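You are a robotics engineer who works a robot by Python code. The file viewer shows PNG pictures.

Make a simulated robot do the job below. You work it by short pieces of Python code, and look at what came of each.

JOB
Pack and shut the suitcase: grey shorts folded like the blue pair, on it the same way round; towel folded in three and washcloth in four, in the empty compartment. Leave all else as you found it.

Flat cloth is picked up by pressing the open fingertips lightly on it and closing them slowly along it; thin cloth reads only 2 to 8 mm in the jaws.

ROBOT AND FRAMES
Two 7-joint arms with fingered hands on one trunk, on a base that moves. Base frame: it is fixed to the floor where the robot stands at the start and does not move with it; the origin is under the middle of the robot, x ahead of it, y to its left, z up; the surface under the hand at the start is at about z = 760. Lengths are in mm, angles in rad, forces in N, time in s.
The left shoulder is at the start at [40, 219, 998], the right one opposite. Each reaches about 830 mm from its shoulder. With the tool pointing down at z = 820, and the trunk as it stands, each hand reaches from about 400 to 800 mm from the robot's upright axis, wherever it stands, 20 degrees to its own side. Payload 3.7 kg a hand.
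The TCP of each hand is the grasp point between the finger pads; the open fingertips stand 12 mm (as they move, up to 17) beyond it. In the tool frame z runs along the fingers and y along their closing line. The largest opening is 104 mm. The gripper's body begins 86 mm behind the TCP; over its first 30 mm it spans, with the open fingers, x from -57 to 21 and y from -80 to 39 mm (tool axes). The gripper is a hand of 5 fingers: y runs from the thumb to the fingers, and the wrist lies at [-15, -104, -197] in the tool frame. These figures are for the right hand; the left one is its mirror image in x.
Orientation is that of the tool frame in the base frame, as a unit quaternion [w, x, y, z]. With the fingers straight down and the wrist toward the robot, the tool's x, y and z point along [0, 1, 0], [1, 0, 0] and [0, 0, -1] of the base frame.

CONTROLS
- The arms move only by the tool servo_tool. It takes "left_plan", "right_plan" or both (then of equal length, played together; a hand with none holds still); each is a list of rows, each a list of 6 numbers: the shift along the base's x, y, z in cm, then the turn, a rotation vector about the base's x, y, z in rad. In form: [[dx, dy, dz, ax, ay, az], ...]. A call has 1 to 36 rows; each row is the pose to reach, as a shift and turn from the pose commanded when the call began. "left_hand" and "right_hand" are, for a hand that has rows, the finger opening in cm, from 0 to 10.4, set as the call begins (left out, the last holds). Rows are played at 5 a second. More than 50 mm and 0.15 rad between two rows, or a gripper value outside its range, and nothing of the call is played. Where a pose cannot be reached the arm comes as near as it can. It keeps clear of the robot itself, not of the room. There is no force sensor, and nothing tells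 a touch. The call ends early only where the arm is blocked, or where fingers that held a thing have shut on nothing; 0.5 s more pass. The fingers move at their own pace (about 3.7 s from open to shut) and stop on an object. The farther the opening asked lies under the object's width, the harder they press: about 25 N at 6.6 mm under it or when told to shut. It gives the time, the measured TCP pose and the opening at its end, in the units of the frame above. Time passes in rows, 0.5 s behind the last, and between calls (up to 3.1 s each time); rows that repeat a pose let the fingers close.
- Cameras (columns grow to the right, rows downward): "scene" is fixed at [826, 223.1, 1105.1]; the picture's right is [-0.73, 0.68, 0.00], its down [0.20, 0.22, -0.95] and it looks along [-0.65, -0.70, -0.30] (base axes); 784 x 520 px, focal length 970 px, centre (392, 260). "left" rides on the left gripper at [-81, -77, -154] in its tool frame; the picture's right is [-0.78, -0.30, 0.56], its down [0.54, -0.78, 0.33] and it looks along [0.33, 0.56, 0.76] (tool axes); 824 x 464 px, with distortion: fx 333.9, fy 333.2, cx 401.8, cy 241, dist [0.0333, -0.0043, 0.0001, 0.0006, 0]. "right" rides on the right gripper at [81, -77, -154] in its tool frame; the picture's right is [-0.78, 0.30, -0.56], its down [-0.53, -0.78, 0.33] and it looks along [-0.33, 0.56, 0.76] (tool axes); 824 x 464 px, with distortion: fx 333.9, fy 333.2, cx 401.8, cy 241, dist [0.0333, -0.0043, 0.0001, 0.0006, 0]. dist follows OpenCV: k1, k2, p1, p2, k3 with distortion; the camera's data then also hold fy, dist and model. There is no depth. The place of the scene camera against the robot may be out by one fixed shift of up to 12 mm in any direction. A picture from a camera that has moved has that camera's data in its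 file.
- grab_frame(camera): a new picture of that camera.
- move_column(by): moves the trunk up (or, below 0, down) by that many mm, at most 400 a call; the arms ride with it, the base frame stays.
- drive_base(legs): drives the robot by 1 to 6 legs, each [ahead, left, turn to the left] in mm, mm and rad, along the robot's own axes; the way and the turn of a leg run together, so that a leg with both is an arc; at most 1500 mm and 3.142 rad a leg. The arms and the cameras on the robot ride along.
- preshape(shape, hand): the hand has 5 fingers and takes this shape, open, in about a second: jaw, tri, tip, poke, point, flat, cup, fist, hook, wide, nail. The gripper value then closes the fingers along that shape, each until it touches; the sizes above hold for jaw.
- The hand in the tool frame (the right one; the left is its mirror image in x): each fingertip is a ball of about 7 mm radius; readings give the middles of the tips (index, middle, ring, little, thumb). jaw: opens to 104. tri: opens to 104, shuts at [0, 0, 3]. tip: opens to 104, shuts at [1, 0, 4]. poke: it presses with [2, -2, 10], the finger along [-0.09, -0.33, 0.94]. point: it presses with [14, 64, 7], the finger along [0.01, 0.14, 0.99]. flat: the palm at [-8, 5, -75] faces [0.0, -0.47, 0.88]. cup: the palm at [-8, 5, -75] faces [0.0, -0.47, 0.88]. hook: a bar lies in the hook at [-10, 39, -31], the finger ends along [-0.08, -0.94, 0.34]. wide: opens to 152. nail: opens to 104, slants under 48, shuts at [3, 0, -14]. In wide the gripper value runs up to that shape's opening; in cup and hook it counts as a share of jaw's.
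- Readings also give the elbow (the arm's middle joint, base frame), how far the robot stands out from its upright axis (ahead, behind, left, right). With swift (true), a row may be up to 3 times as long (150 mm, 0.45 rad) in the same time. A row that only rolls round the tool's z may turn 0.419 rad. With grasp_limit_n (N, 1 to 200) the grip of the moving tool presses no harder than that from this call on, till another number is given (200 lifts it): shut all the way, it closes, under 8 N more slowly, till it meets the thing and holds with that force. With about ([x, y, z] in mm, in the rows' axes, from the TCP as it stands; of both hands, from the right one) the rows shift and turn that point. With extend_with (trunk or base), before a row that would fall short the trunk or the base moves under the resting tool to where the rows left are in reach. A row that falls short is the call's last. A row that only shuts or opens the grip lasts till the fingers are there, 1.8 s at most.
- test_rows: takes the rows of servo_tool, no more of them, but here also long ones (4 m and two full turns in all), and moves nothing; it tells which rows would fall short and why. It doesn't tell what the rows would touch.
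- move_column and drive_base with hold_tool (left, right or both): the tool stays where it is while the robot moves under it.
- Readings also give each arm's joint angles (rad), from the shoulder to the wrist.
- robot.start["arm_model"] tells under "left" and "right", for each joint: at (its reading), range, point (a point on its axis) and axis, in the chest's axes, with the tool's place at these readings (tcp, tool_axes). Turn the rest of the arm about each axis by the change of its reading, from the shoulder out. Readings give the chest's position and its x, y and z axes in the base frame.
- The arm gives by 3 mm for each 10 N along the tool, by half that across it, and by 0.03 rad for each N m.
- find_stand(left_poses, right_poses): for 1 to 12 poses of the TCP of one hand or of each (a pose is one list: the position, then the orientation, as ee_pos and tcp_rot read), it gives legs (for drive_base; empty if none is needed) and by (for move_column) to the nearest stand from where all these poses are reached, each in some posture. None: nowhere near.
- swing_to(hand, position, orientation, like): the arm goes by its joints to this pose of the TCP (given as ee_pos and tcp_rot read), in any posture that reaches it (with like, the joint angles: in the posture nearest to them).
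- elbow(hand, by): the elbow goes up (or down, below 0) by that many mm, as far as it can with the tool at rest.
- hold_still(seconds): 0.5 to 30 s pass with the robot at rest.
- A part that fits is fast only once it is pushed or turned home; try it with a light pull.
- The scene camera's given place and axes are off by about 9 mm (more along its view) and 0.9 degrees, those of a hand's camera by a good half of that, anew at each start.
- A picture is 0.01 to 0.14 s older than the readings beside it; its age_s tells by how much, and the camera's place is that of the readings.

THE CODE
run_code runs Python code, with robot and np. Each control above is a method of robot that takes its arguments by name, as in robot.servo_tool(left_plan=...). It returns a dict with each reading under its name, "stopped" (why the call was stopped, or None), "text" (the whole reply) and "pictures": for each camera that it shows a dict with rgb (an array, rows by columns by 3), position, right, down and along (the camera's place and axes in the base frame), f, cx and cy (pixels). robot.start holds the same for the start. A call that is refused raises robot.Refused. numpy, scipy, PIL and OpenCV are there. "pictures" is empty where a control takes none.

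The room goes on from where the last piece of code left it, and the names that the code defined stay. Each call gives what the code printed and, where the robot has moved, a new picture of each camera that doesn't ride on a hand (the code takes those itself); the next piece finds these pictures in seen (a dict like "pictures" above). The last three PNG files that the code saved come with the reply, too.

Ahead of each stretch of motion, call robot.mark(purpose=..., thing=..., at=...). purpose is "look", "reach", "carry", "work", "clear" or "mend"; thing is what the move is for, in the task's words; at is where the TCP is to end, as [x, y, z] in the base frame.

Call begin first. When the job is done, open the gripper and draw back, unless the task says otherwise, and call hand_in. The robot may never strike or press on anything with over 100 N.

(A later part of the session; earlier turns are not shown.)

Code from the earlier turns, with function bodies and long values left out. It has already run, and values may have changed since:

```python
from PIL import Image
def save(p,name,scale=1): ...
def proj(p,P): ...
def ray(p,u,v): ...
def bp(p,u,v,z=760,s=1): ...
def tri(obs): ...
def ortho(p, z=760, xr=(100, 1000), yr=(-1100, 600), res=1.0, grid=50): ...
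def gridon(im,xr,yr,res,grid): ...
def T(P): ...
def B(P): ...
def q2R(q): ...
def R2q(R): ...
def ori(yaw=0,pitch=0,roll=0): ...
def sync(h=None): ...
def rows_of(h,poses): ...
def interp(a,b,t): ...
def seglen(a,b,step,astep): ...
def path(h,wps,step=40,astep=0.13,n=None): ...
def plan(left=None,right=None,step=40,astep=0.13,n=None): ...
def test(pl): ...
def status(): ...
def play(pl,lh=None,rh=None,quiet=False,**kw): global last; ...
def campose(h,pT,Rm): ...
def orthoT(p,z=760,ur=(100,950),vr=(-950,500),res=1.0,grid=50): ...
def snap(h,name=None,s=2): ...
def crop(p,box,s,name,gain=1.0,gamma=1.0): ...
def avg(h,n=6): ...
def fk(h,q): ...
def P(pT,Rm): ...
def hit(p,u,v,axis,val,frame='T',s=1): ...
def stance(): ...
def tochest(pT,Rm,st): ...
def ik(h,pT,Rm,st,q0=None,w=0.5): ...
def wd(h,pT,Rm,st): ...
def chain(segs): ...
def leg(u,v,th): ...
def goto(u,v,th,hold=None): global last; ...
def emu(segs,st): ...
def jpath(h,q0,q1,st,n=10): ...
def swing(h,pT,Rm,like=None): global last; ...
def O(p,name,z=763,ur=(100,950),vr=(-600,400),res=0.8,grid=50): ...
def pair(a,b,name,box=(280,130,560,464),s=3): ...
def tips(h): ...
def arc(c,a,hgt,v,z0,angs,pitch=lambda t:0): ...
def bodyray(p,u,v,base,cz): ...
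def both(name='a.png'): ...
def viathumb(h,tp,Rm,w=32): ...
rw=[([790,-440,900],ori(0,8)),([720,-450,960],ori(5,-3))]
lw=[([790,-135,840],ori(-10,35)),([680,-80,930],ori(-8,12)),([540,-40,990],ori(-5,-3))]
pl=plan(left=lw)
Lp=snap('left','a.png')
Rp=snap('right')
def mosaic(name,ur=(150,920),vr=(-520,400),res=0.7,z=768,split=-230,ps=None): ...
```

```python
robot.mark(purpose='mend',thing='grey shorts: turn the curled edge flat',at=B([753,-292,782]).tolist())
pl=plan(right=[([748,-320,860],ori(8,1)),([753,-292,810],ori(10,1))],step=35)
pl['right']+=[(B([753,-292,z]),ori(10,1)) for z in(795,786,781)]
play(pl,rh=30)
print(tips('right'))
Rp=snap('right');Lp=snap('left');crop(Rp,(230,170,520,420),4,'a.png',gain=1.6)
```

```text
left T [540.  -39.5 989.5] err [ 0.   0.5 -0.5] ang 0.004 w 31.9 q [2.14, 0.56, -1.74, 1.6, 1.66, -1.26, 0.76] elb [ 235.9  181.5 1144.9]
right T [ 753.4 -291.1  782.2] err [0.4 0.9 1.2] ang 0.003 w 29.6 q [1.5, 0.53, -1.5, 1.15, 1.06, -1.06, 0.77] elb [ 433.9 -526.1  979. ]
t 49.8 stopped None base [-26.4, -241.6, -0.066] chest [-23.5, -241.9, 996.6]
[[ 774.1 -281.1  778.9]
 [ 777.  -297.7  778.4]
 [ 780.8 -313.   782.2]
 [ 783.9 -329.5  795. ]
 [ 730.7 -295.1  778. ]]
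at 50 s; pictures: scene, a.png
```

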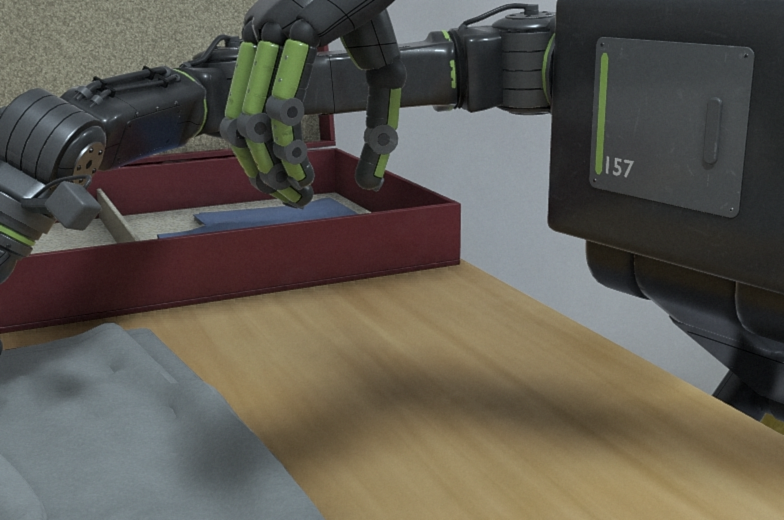

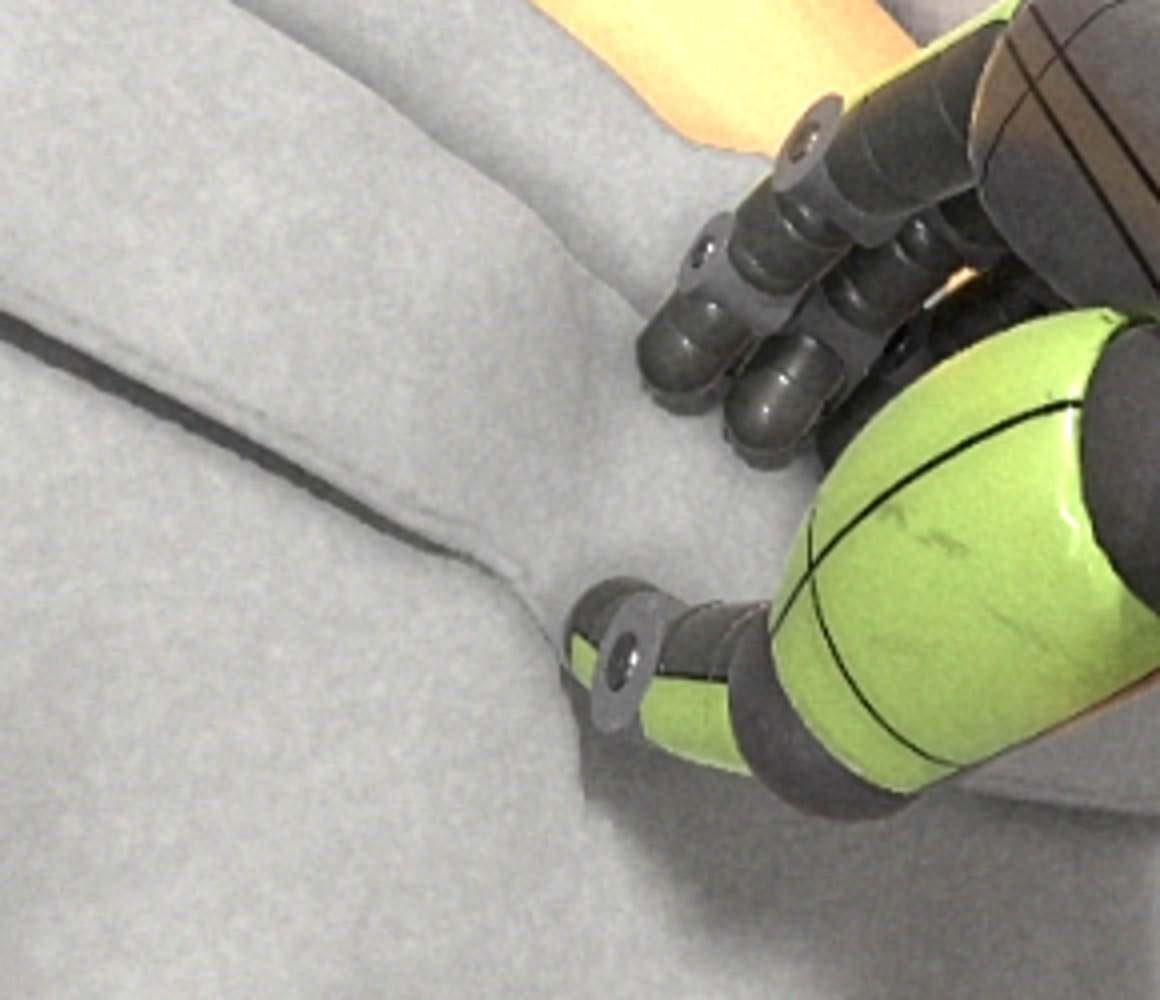

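```python
pl={'right':[(B([753+min(i,4)*1.5,-292,781]),ori(10,1)) for i in range(7)]+[(B(p),ori(10,1)) for p in([763,-292,793],[772,-292,805],[785,-292,815])]}
play(pl,rh=0)
print(tips('right'))
Rp=snap('right');Lp=snap('left');both()
```

```text
left T [540.  -39.5 989.5] err [ 0.   0.5 -0.5] ang 0.004 w 31.9 q [2.14, 0.56, -1.74, 1.6, 1.66, -1.26, 0.76] elb [ 234.8  181.3 1146. ]
right T [ 784.6 -290.2  815.4] err [-0.4  1.8  0.4] ang 0.003 w 0.0 q [1.55, 0.43, -1.45, 0.92, 1.13, -1.07, 0.59] elb [ 440.7 -495.3  992.9]
t 54.1 stopped None base [-26.3, -241.6, -0.066] chest [-23.0, -241.8, 996.5]
[[ 787.5 -282.1  810.3]
 [ 792.2 -298.3  809.9]
 [ 790.1 -316.3  815.2]
 [ 793.8 -331.8  827.3]
 [ 774.1 -291.7  811.1]]
at 54 s; pictures: scene, a.png
```

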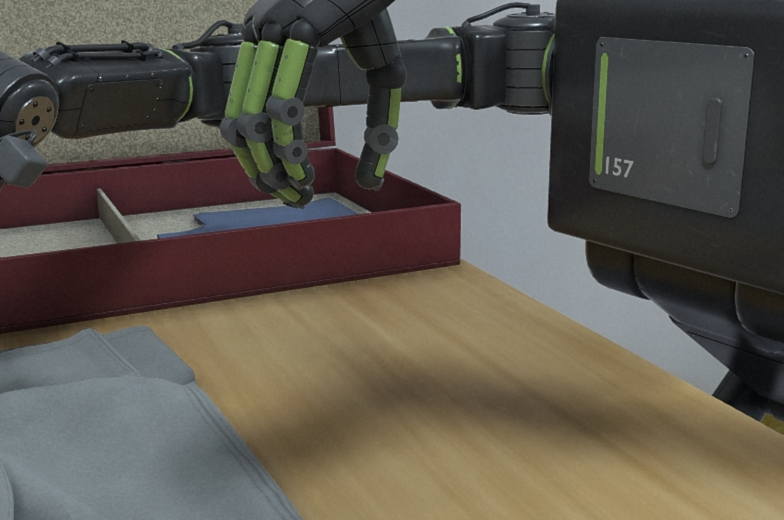

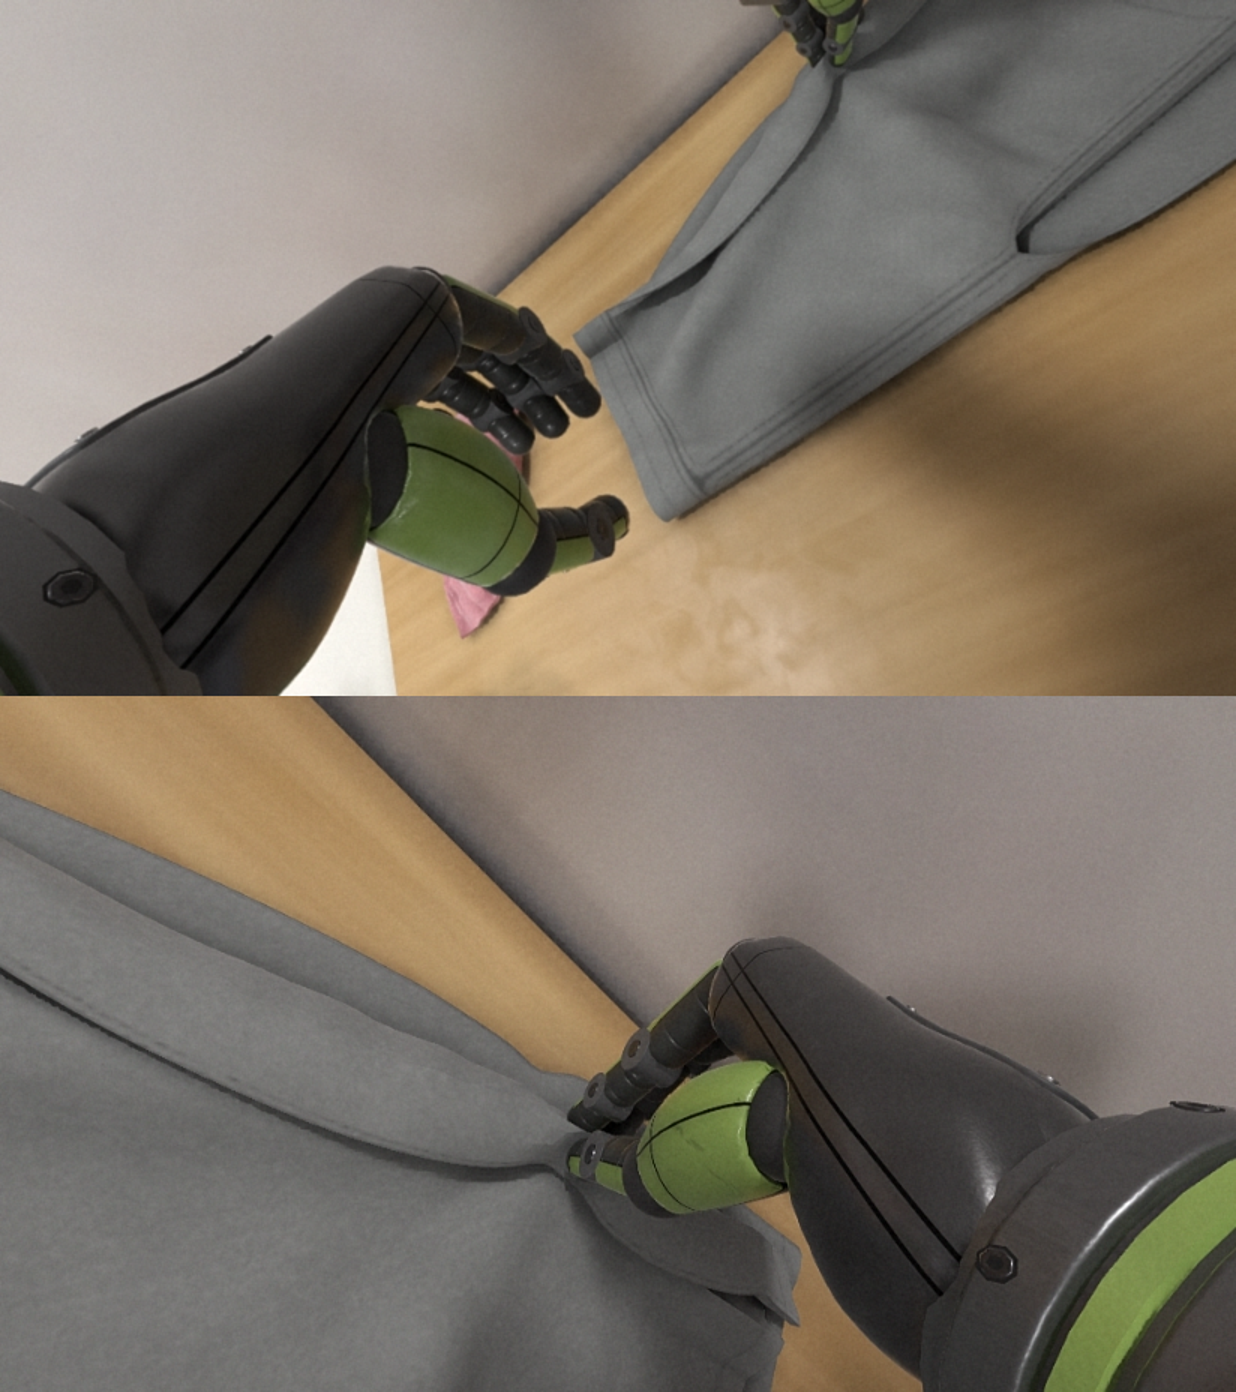

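```python
pl={'right':[(B(p),ori(10,1)) for p in([770,-292,810],[755,-292,802],[745,-292,794],[742,-292,791])]}
play(pl,quiet=True)
play({'right':[(B([742,-292,791]),ori(10,1))]*5},rh=30,quiet=True)
pl=plan(right=[([742,-300,830],ori(10,1)),([735,-470,930],ori(15,0))],left=[([555,-150,900],ori(0,0))],step=30)
test(pl);play(pl,lh=40)
Rp=snap('right');Lp=snap('left');both()
mosaic('b.png',ur=(450,920),vr=(-520,120),res=0.5,split=-300)
```

```text
every row is in reach
left fingertips at the last pose, as now bent (base frame): [[512.0, -310.0, 895.0], [517.0, -294.0, 895.0], [521.0, -277.0, 899.0], [527.0, -264.0, 911.0], [468.0, -291.0, 896.0]]
right fingertips at the last pose, as now bent (base frame): [[598.0, -649.0, 926.0], [598.0, -666.0, 926.0], [598.0, -682.0, 930.0], [599.0, -698.0, 943.0], [553.0, -654.0, 927.0]]
left T [ 555.2 -149.5  899.6] err [ 0.2  0.5 -0.4] ang 0.006 w 38.6 q [2.05, 0.29, -1.84, 1.66, 1.41, -1.15, 1.25] elb [ 292.6  111.7 1135. ]
right T [ 735.4 -469.1  929.7] err [ 0.4  0.9 -0.3] ang 0.006 w 31.3 q [1.72, 0.89, -1.37, 1.19, 1.38, -1.27, 0.25] elb [ 384.9 -629.1 1033.9]
t 59.4 stopped None base [-26.4, -241.6, -0.066] chest [-23.4, -243.0, 996.5]
at 59 s; pictures: scene, a.png, b.png
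```

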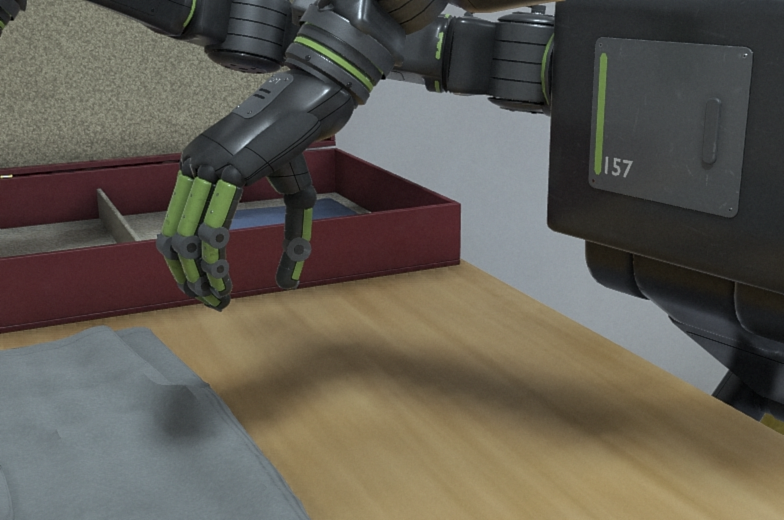

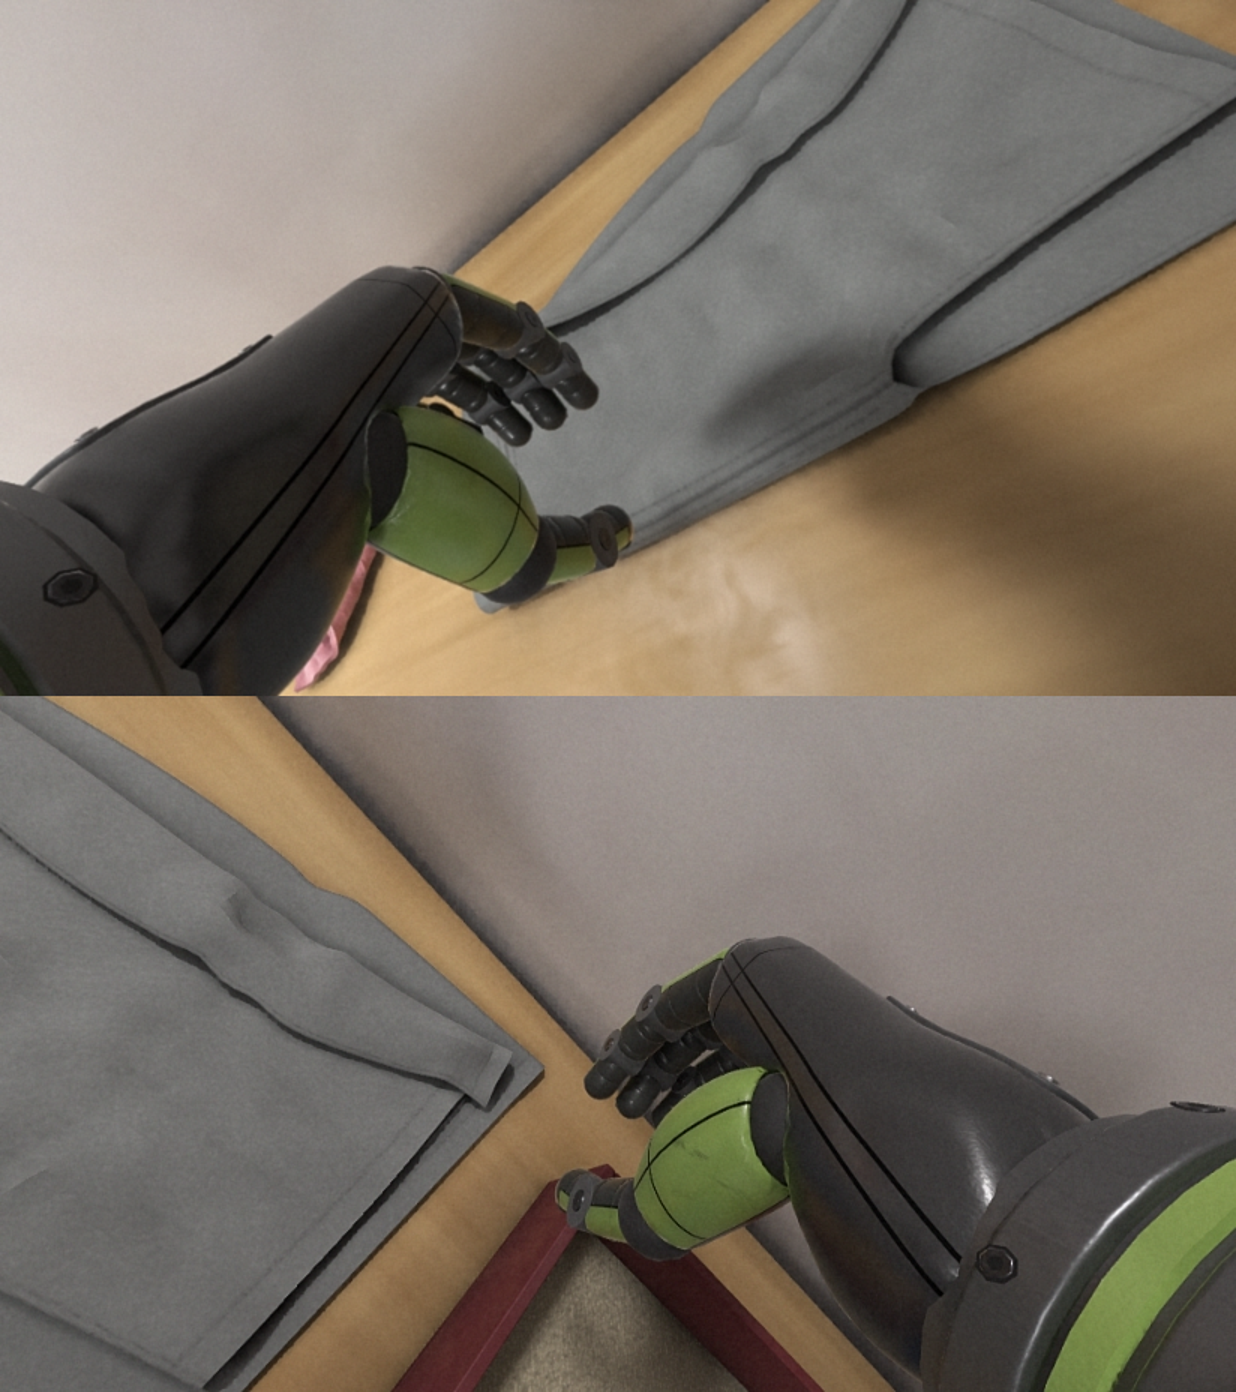

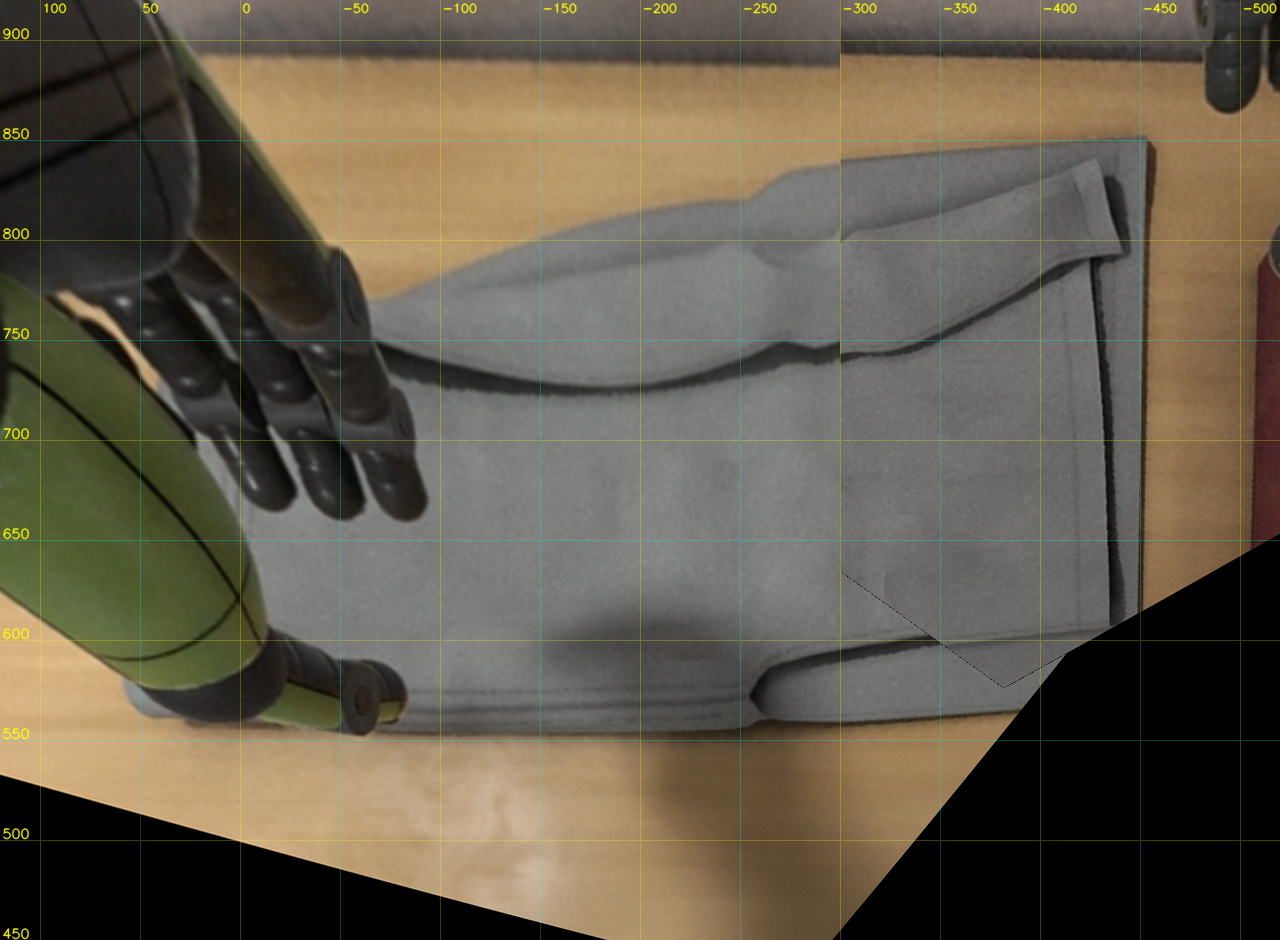

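```python
robot.mark(purpose='reach',thing='grey shorts: middle seam at the cross fold',at=B([571,-228,777]).tolist())
pl=plan(left=[([569,-225,820],ori(5,0))],step=30)
pl['left']+=[(B([571,-228,z]),ori(5,0)) for z in(797,784,777)]
play(pl)
print(tips('left'))
Lp=snap('left');crop(Lp,(300,170,590,420),4,'a.png',gain=1.6)
```

```text
left T [ 571.1 -228.3  777.1] err [ 0.1 -0.3  0.1] ang 0.002 w 38.6 q [1.83, -0.0, -1.96, 1.5, 1.18, -1.11, 1.56] elb [ 341.3   29.  1071.1]
right T [ 735.4 -469.4  929.5] err [ 0.4  0.6 -0.5] ang 0.007 w 31.3 q [1.72, 0.89, -1.37, 1.19, 1.38, -1.27, 0.26] elb [ 384.9 -629.1 1033.9]
t 61.1 stopped None base [-26.4, -241.6, -0.066] chest [-23.4, -243.8, 997.0]
[[ 598.5 -232.1  773.2]
 [ 597.7 -214.9  772.9]
 [ 595.2 -197.8  776.5]
 [ 596.4 -184.   789.5]
 [ 543.5 -231.5  774.1]]
at 61 s; pictures: scene, a.png
```

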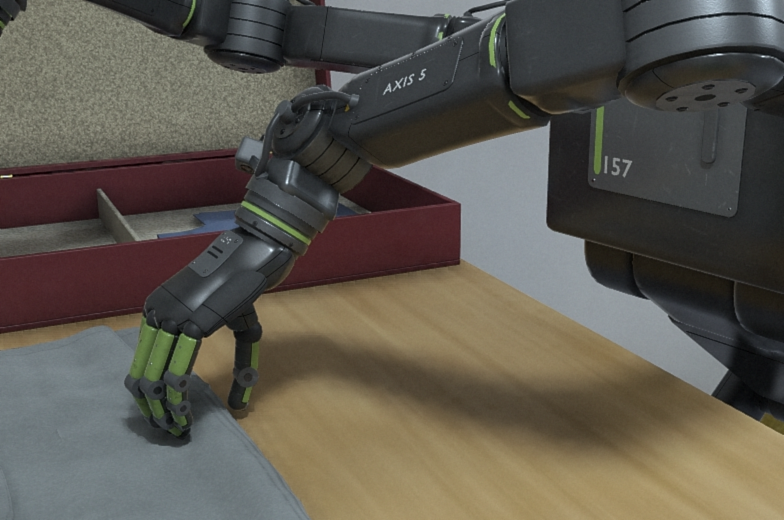

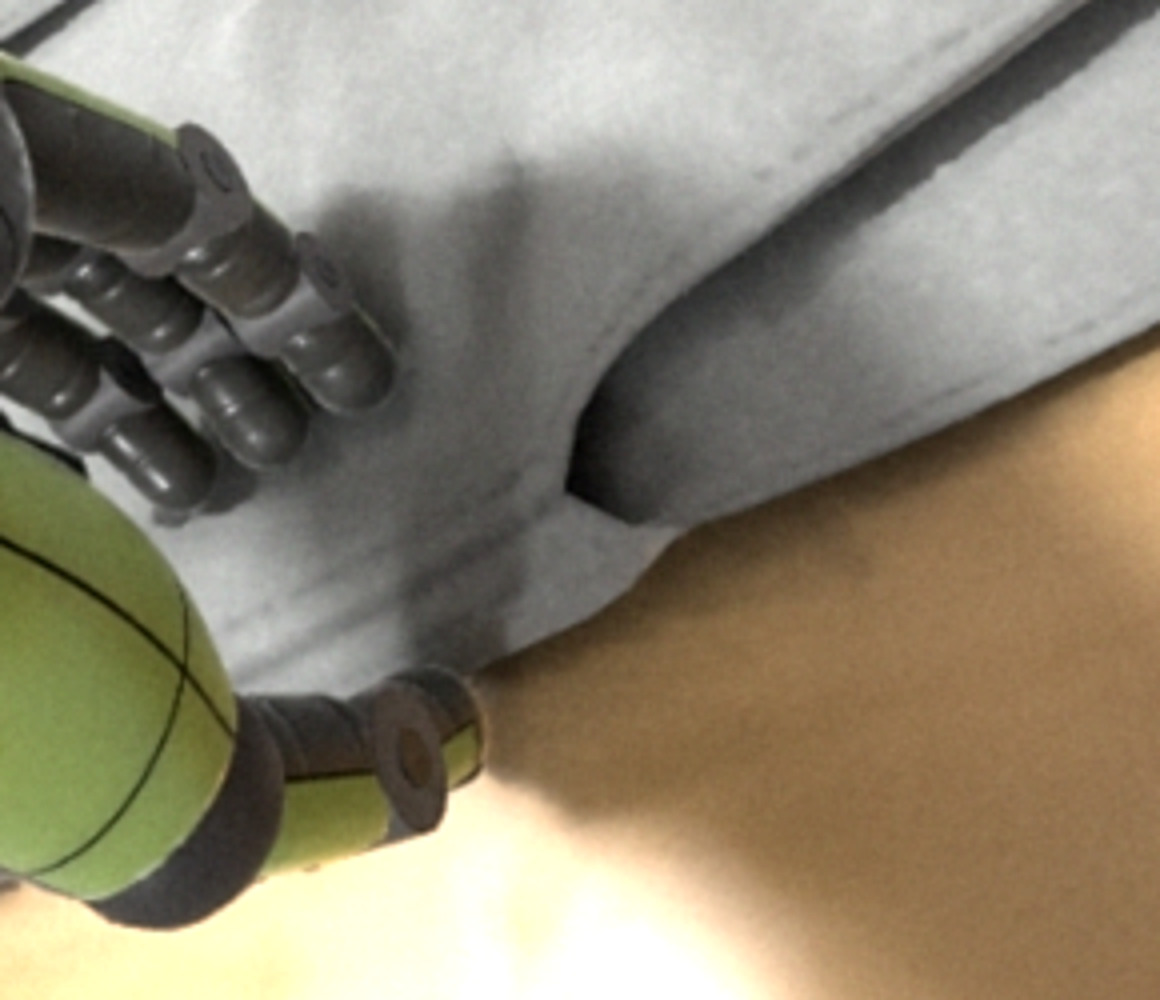

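```python
robot.mark(purpose='work',thing='grey shorts: pinch the middle seam and line up the legs',at=B([553,-230,777]).tolist())
pl={'left':[(B([571-18*min(1,(i+1)/7),-228-1.5*min(1,(i+1)/7),776]),ori(5,0)) for i in range(9)]}
play(pl,lh=0)
print(tips('left'))
Lp=snap('left');Rp=snap('right');both();crop(Lp,(300,170,590,420),4,'b.png',gain=1.6)
```

```text
left T [ 553.8 -229.3  776.1] err [0.8 0.2 0.1] ang 0.003 w 0.0 q [1.86, 0.01, -1.97, 1.58, 1.17, -1.12, 1.63] elb [ 339.7   31.3 1079. ]
right T [ 735.4 -469.6  929.4] err [ 0.4  0.4 -0.6] ang 0.007 w 31.3 q [1.72, 0.88, -1.37, 1.19, 1.38, -1.27, 0.26] elb [ 384.5 -628.9 1033.1]
t 63.5 stopped None base [-26.4, -241.6, -0.066] chest [-23.4, -244.0, 995.8]
[[ 557.3 -235.4  772.4]
 [ 557.3 -218.3  772.7]
 [ 551.1 -201.2  775.4]
 [ 552.  -186.5  788.6]
 [ 548.7 -227.1  772.5]]
at 64 s; pictures: scene, a.png, b.png
```

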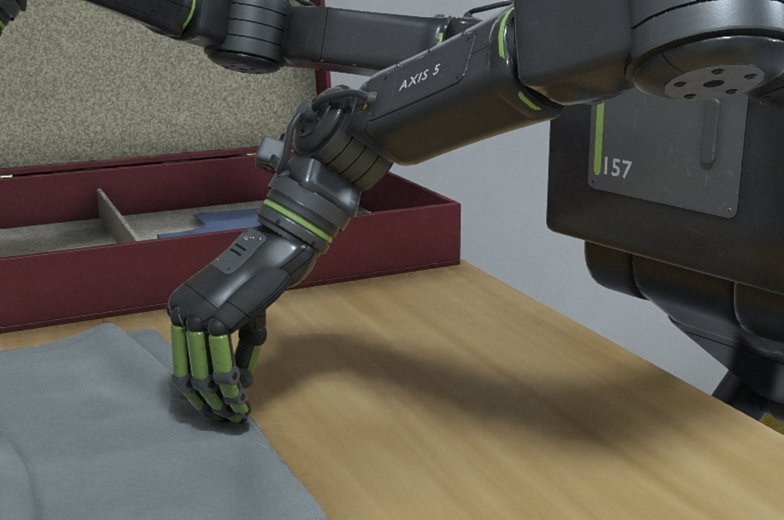

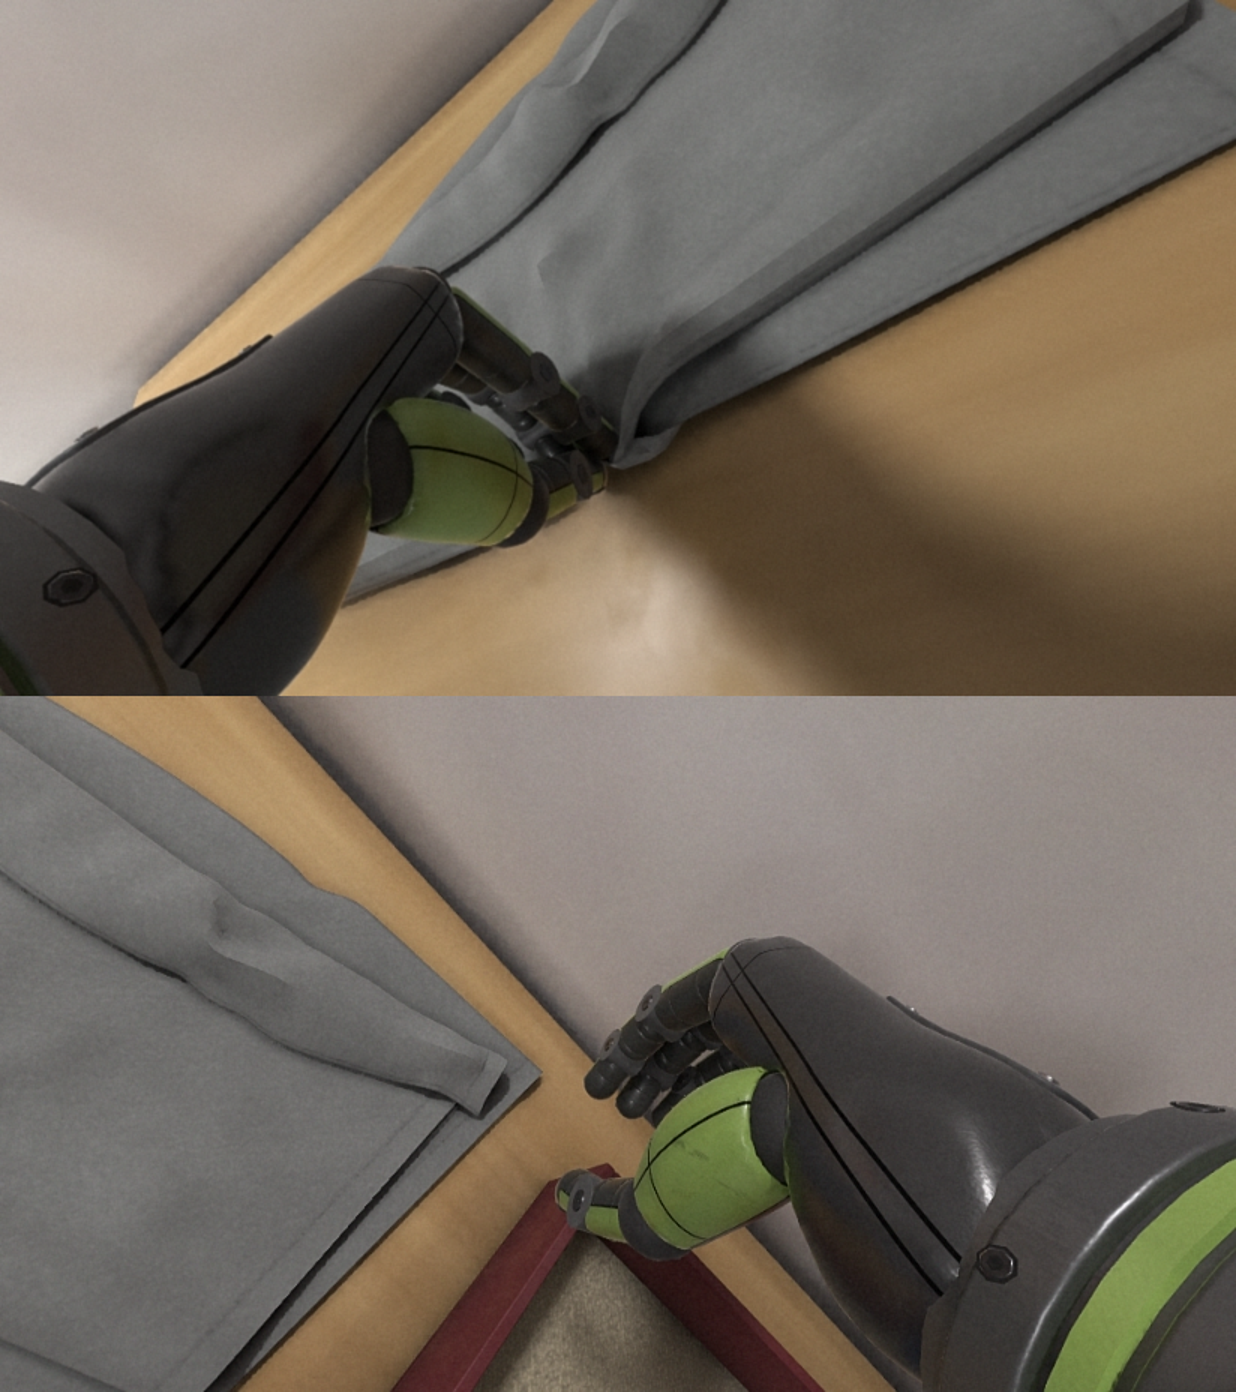

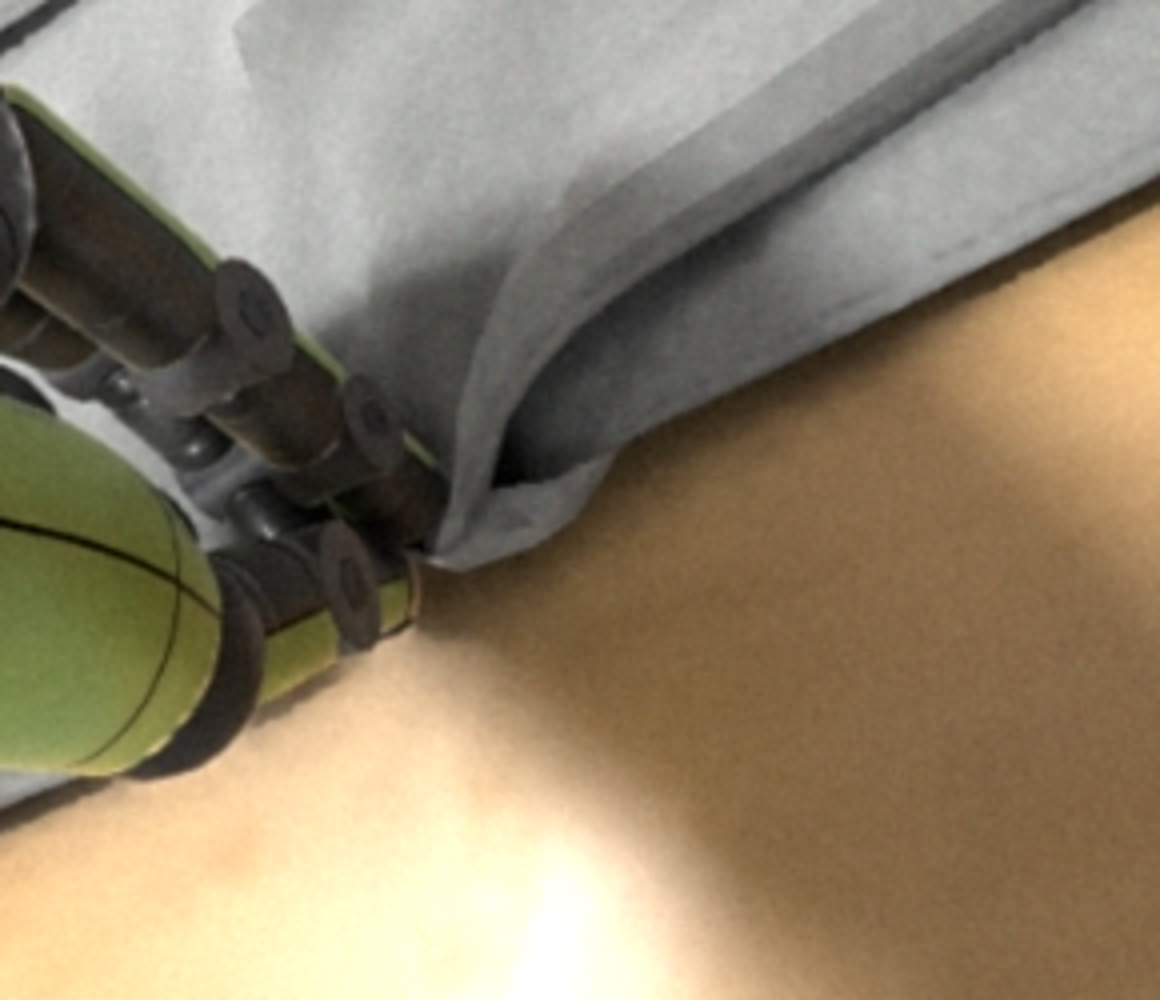

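```python
pl={'left':[(B(p),ori(5,0)) for p in([550,-230,784],[542,-230,790],[530,-230,793],[516,-230,793])]}
play(pl)
print(tips('left'))
Lp=snap('left');Rp=snap('right');both();crop(Lp,(300,170,590,420),4,'b.png',gain=1.6)
```

```text
left T [ 515.9 -229.7  792.5] err [-0.1  0.3 -0.5] ang 0.003 w 0.0 q [1.91, 0.05, -1.93, 1.74, 1.17, -1.2, 1.72] elb [ 332.1   42.8 1093.9]
right T [ 735.7 -469.5  929.3] err [ 0.7  0.5 -0.7] ang 0.004 w 31.3 q [1.72, 0.88, -1.37, 1.19, 1.38, -1.27, 0.26] elb [ 384.5 -628.9 1033.1]
t 64.9 stopped None base [-26.4, -241.6, -0.066] chest [-23.2, -244.0, 995.7]
[[ 519.4 -235.9  788.8]
 [ 518.7 -220.   788.6]
 [ 513.2 -201.7  791.8]
 [ 514.1 -186.9  805. ]
 [ 510.8 -227.5  788.9]]
at 65 s; pictures: scene, a.png, b.png
```

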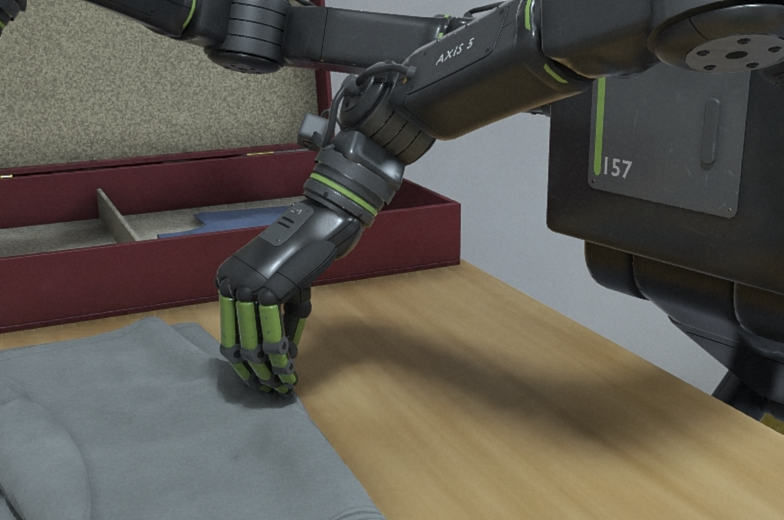

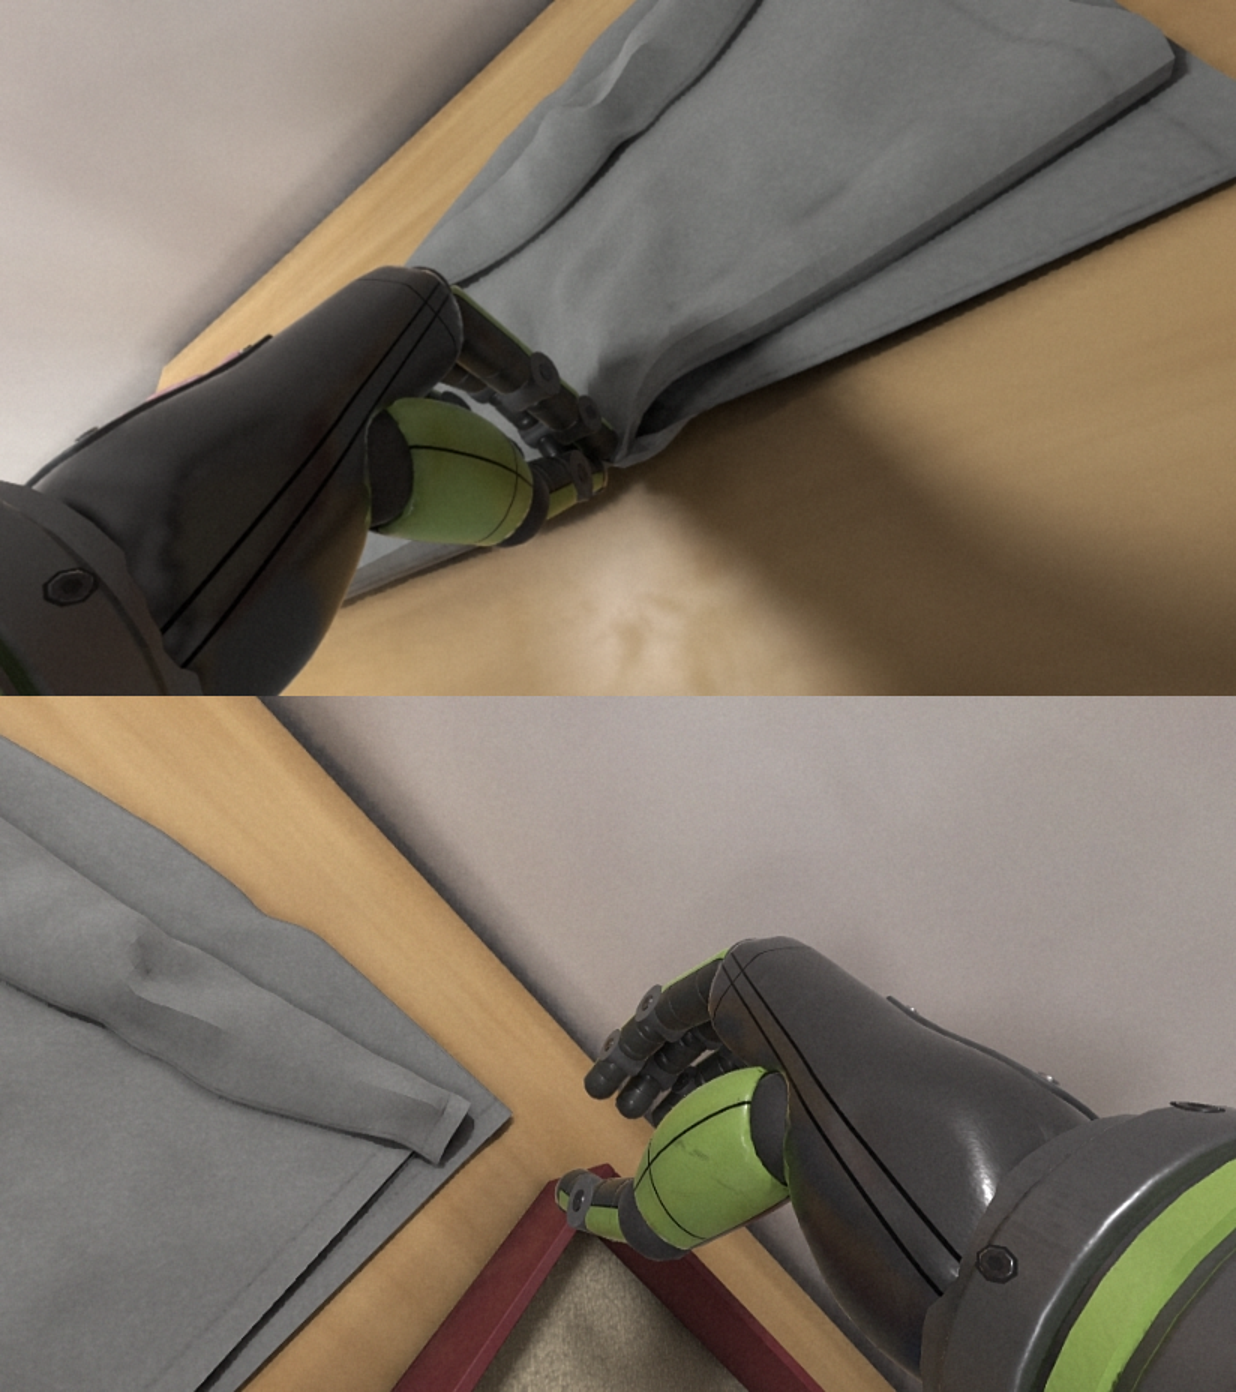

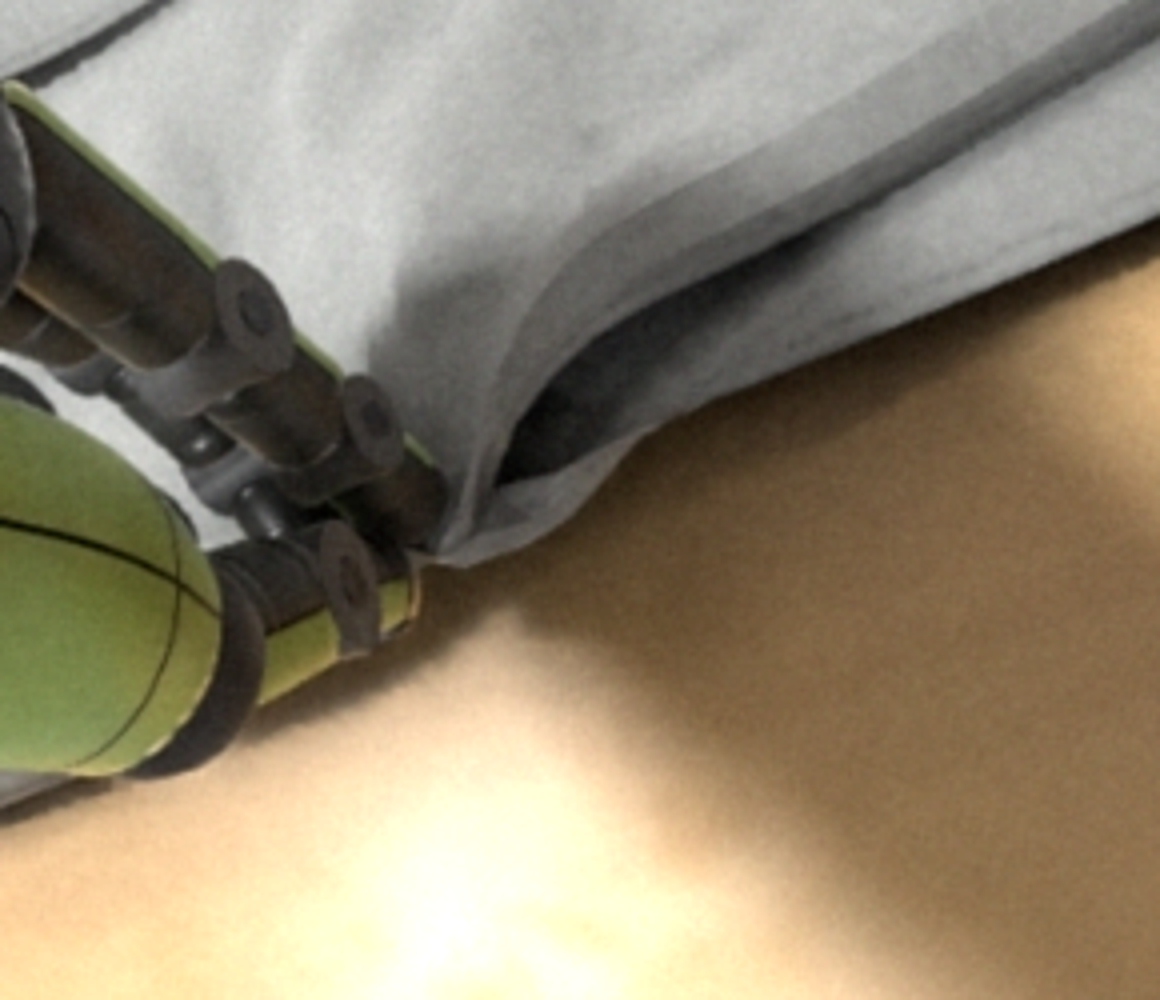

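```python
Lp=avg('left',3);Rp=avg('right',3)
O(Lp,'a.png',ur=(480,900),vr=(-520,-50),res=0.5,z=770);O(Rp,'b.png',ur=(480,900),vr=(-520,-50),res=0.5,z=770)
```

```text
at 65 s; pictures: a.png, b.png
```

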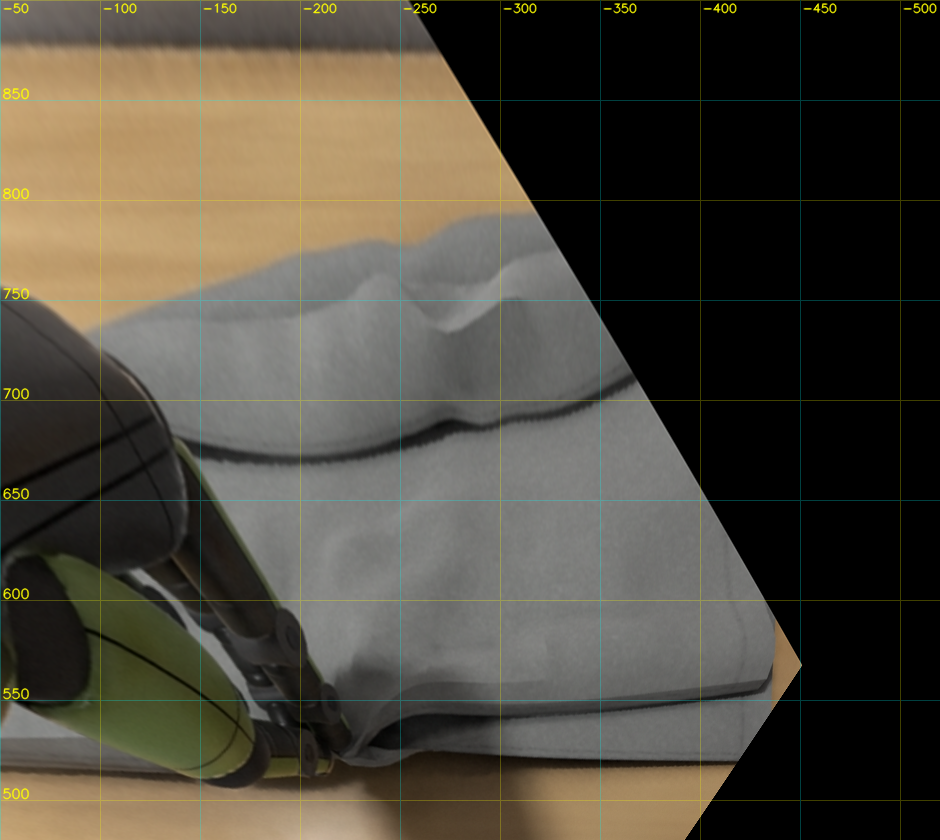

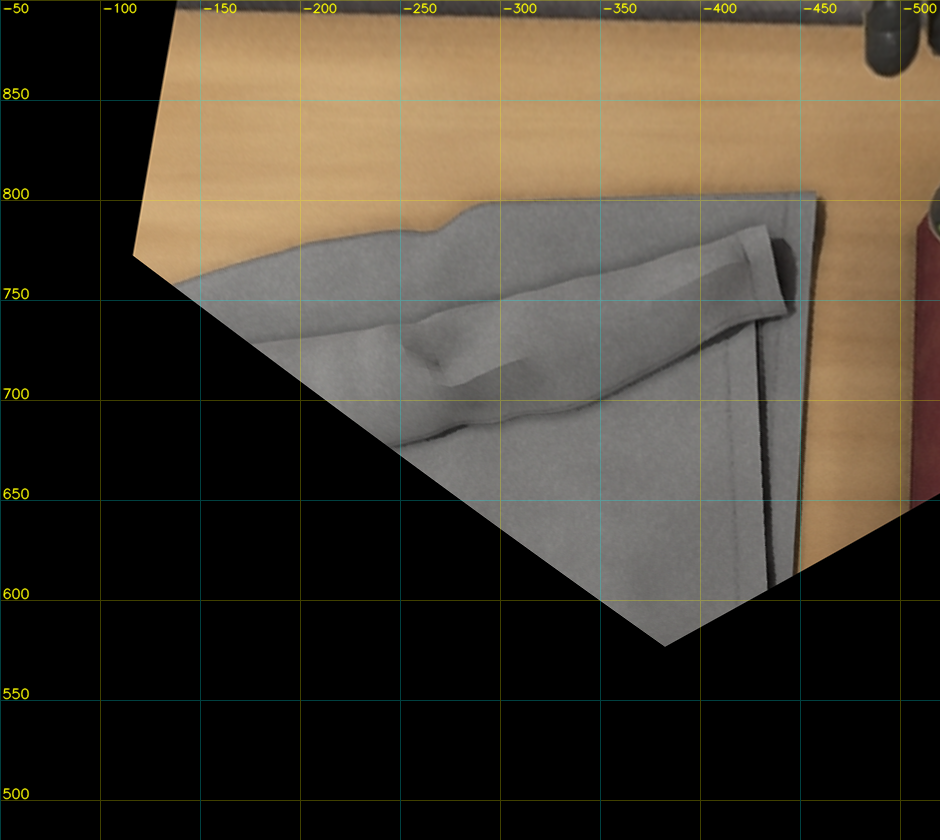

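```python
def tipsT(h,w):
    s=1 if h=='right' else -1
    return np.array([[6*s,w/2+7.3,4],[-11*s,w/2+7.3,4],[-27*s,w/2+8,0],[0,-(w/2+7.6),3]])
def level(h,w,yaw,roll=0):
    "orientation with thumb and lowest finger level; returns R, depth of tip centres under TCP"
    best=None
    for p in np.arange(-15,15,0.1):
        Rm=ori(yaw,p,roll);z=(tipsT(h,w)@Rm.T)[:,2]
        e=abs(z[:3].min()-z[3])
        if best is None or e<best[0]:best=(e,Rm,-z[3],p)
    return best[1],best[2]
Rs,dz=level('right',75,75,-18);print(dz)
robot.mark(purpose='mend',thing='grey shorts: stroke the curled edge flat',at=B([735,-300,780]).tolist())
pl=plan(left=[([470,-230,790],ori(5)),([416,-230,788],ori(5))],right=[([660,-420,900],ori(45,0,-10)),([590,-305,850],Rs)],step=15,astep=0.1)
test(pl);play(pl,rh=75)
Lp=snap('left');Rp=snap('right');both();mosaic('b.png',ur=(380,800),vr=(-520,50),res=0.5,split=50,z=770)
```

```text
4.273714347087638
every row is in reach
left fingertips at the last pose, as now bent (base frame): [[337.0, -344.0, 783.0], [341.0, -327.0, 783.0], [341.0, -309.0, 787.0], [346.0, -294.0, 799.0], [331.0, -332.0, 784.0]]
right fingertips at the last pose, as now bent (base frame): [[490.0, -435.0, 845.0], [504.0, -443.0, 850.0], [516.0, -449.0, 859.0], [526.0, -455.0, 876.0], [472.0, -476.0, 846.0]]
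left T [ 416.1 -229.8  787.9] err [ 0.1  0.2 -0.1] ang 0.007 w 0.0 q [1.96, 0.05, -1.92, 2.09, 1.12, -1.33, 2.03] elb [ 327.    42.3 1112.2]
right T [ 590.1 -304.1  849.6] err [ 0.1  0.9 -0.4] ang 0.004 w 75.4 q [1.52, 0.97, -1.37, 1.88, 1.45, -1.01, -0.27] elb [ 370.8 -649.7  993. ]
t 68.6 stopped None base [-26.4, -241.6, -0.066] chest [-24.4, -243.3, 997.5]
at 69 s; pictures: scene, a.png, b.png
```

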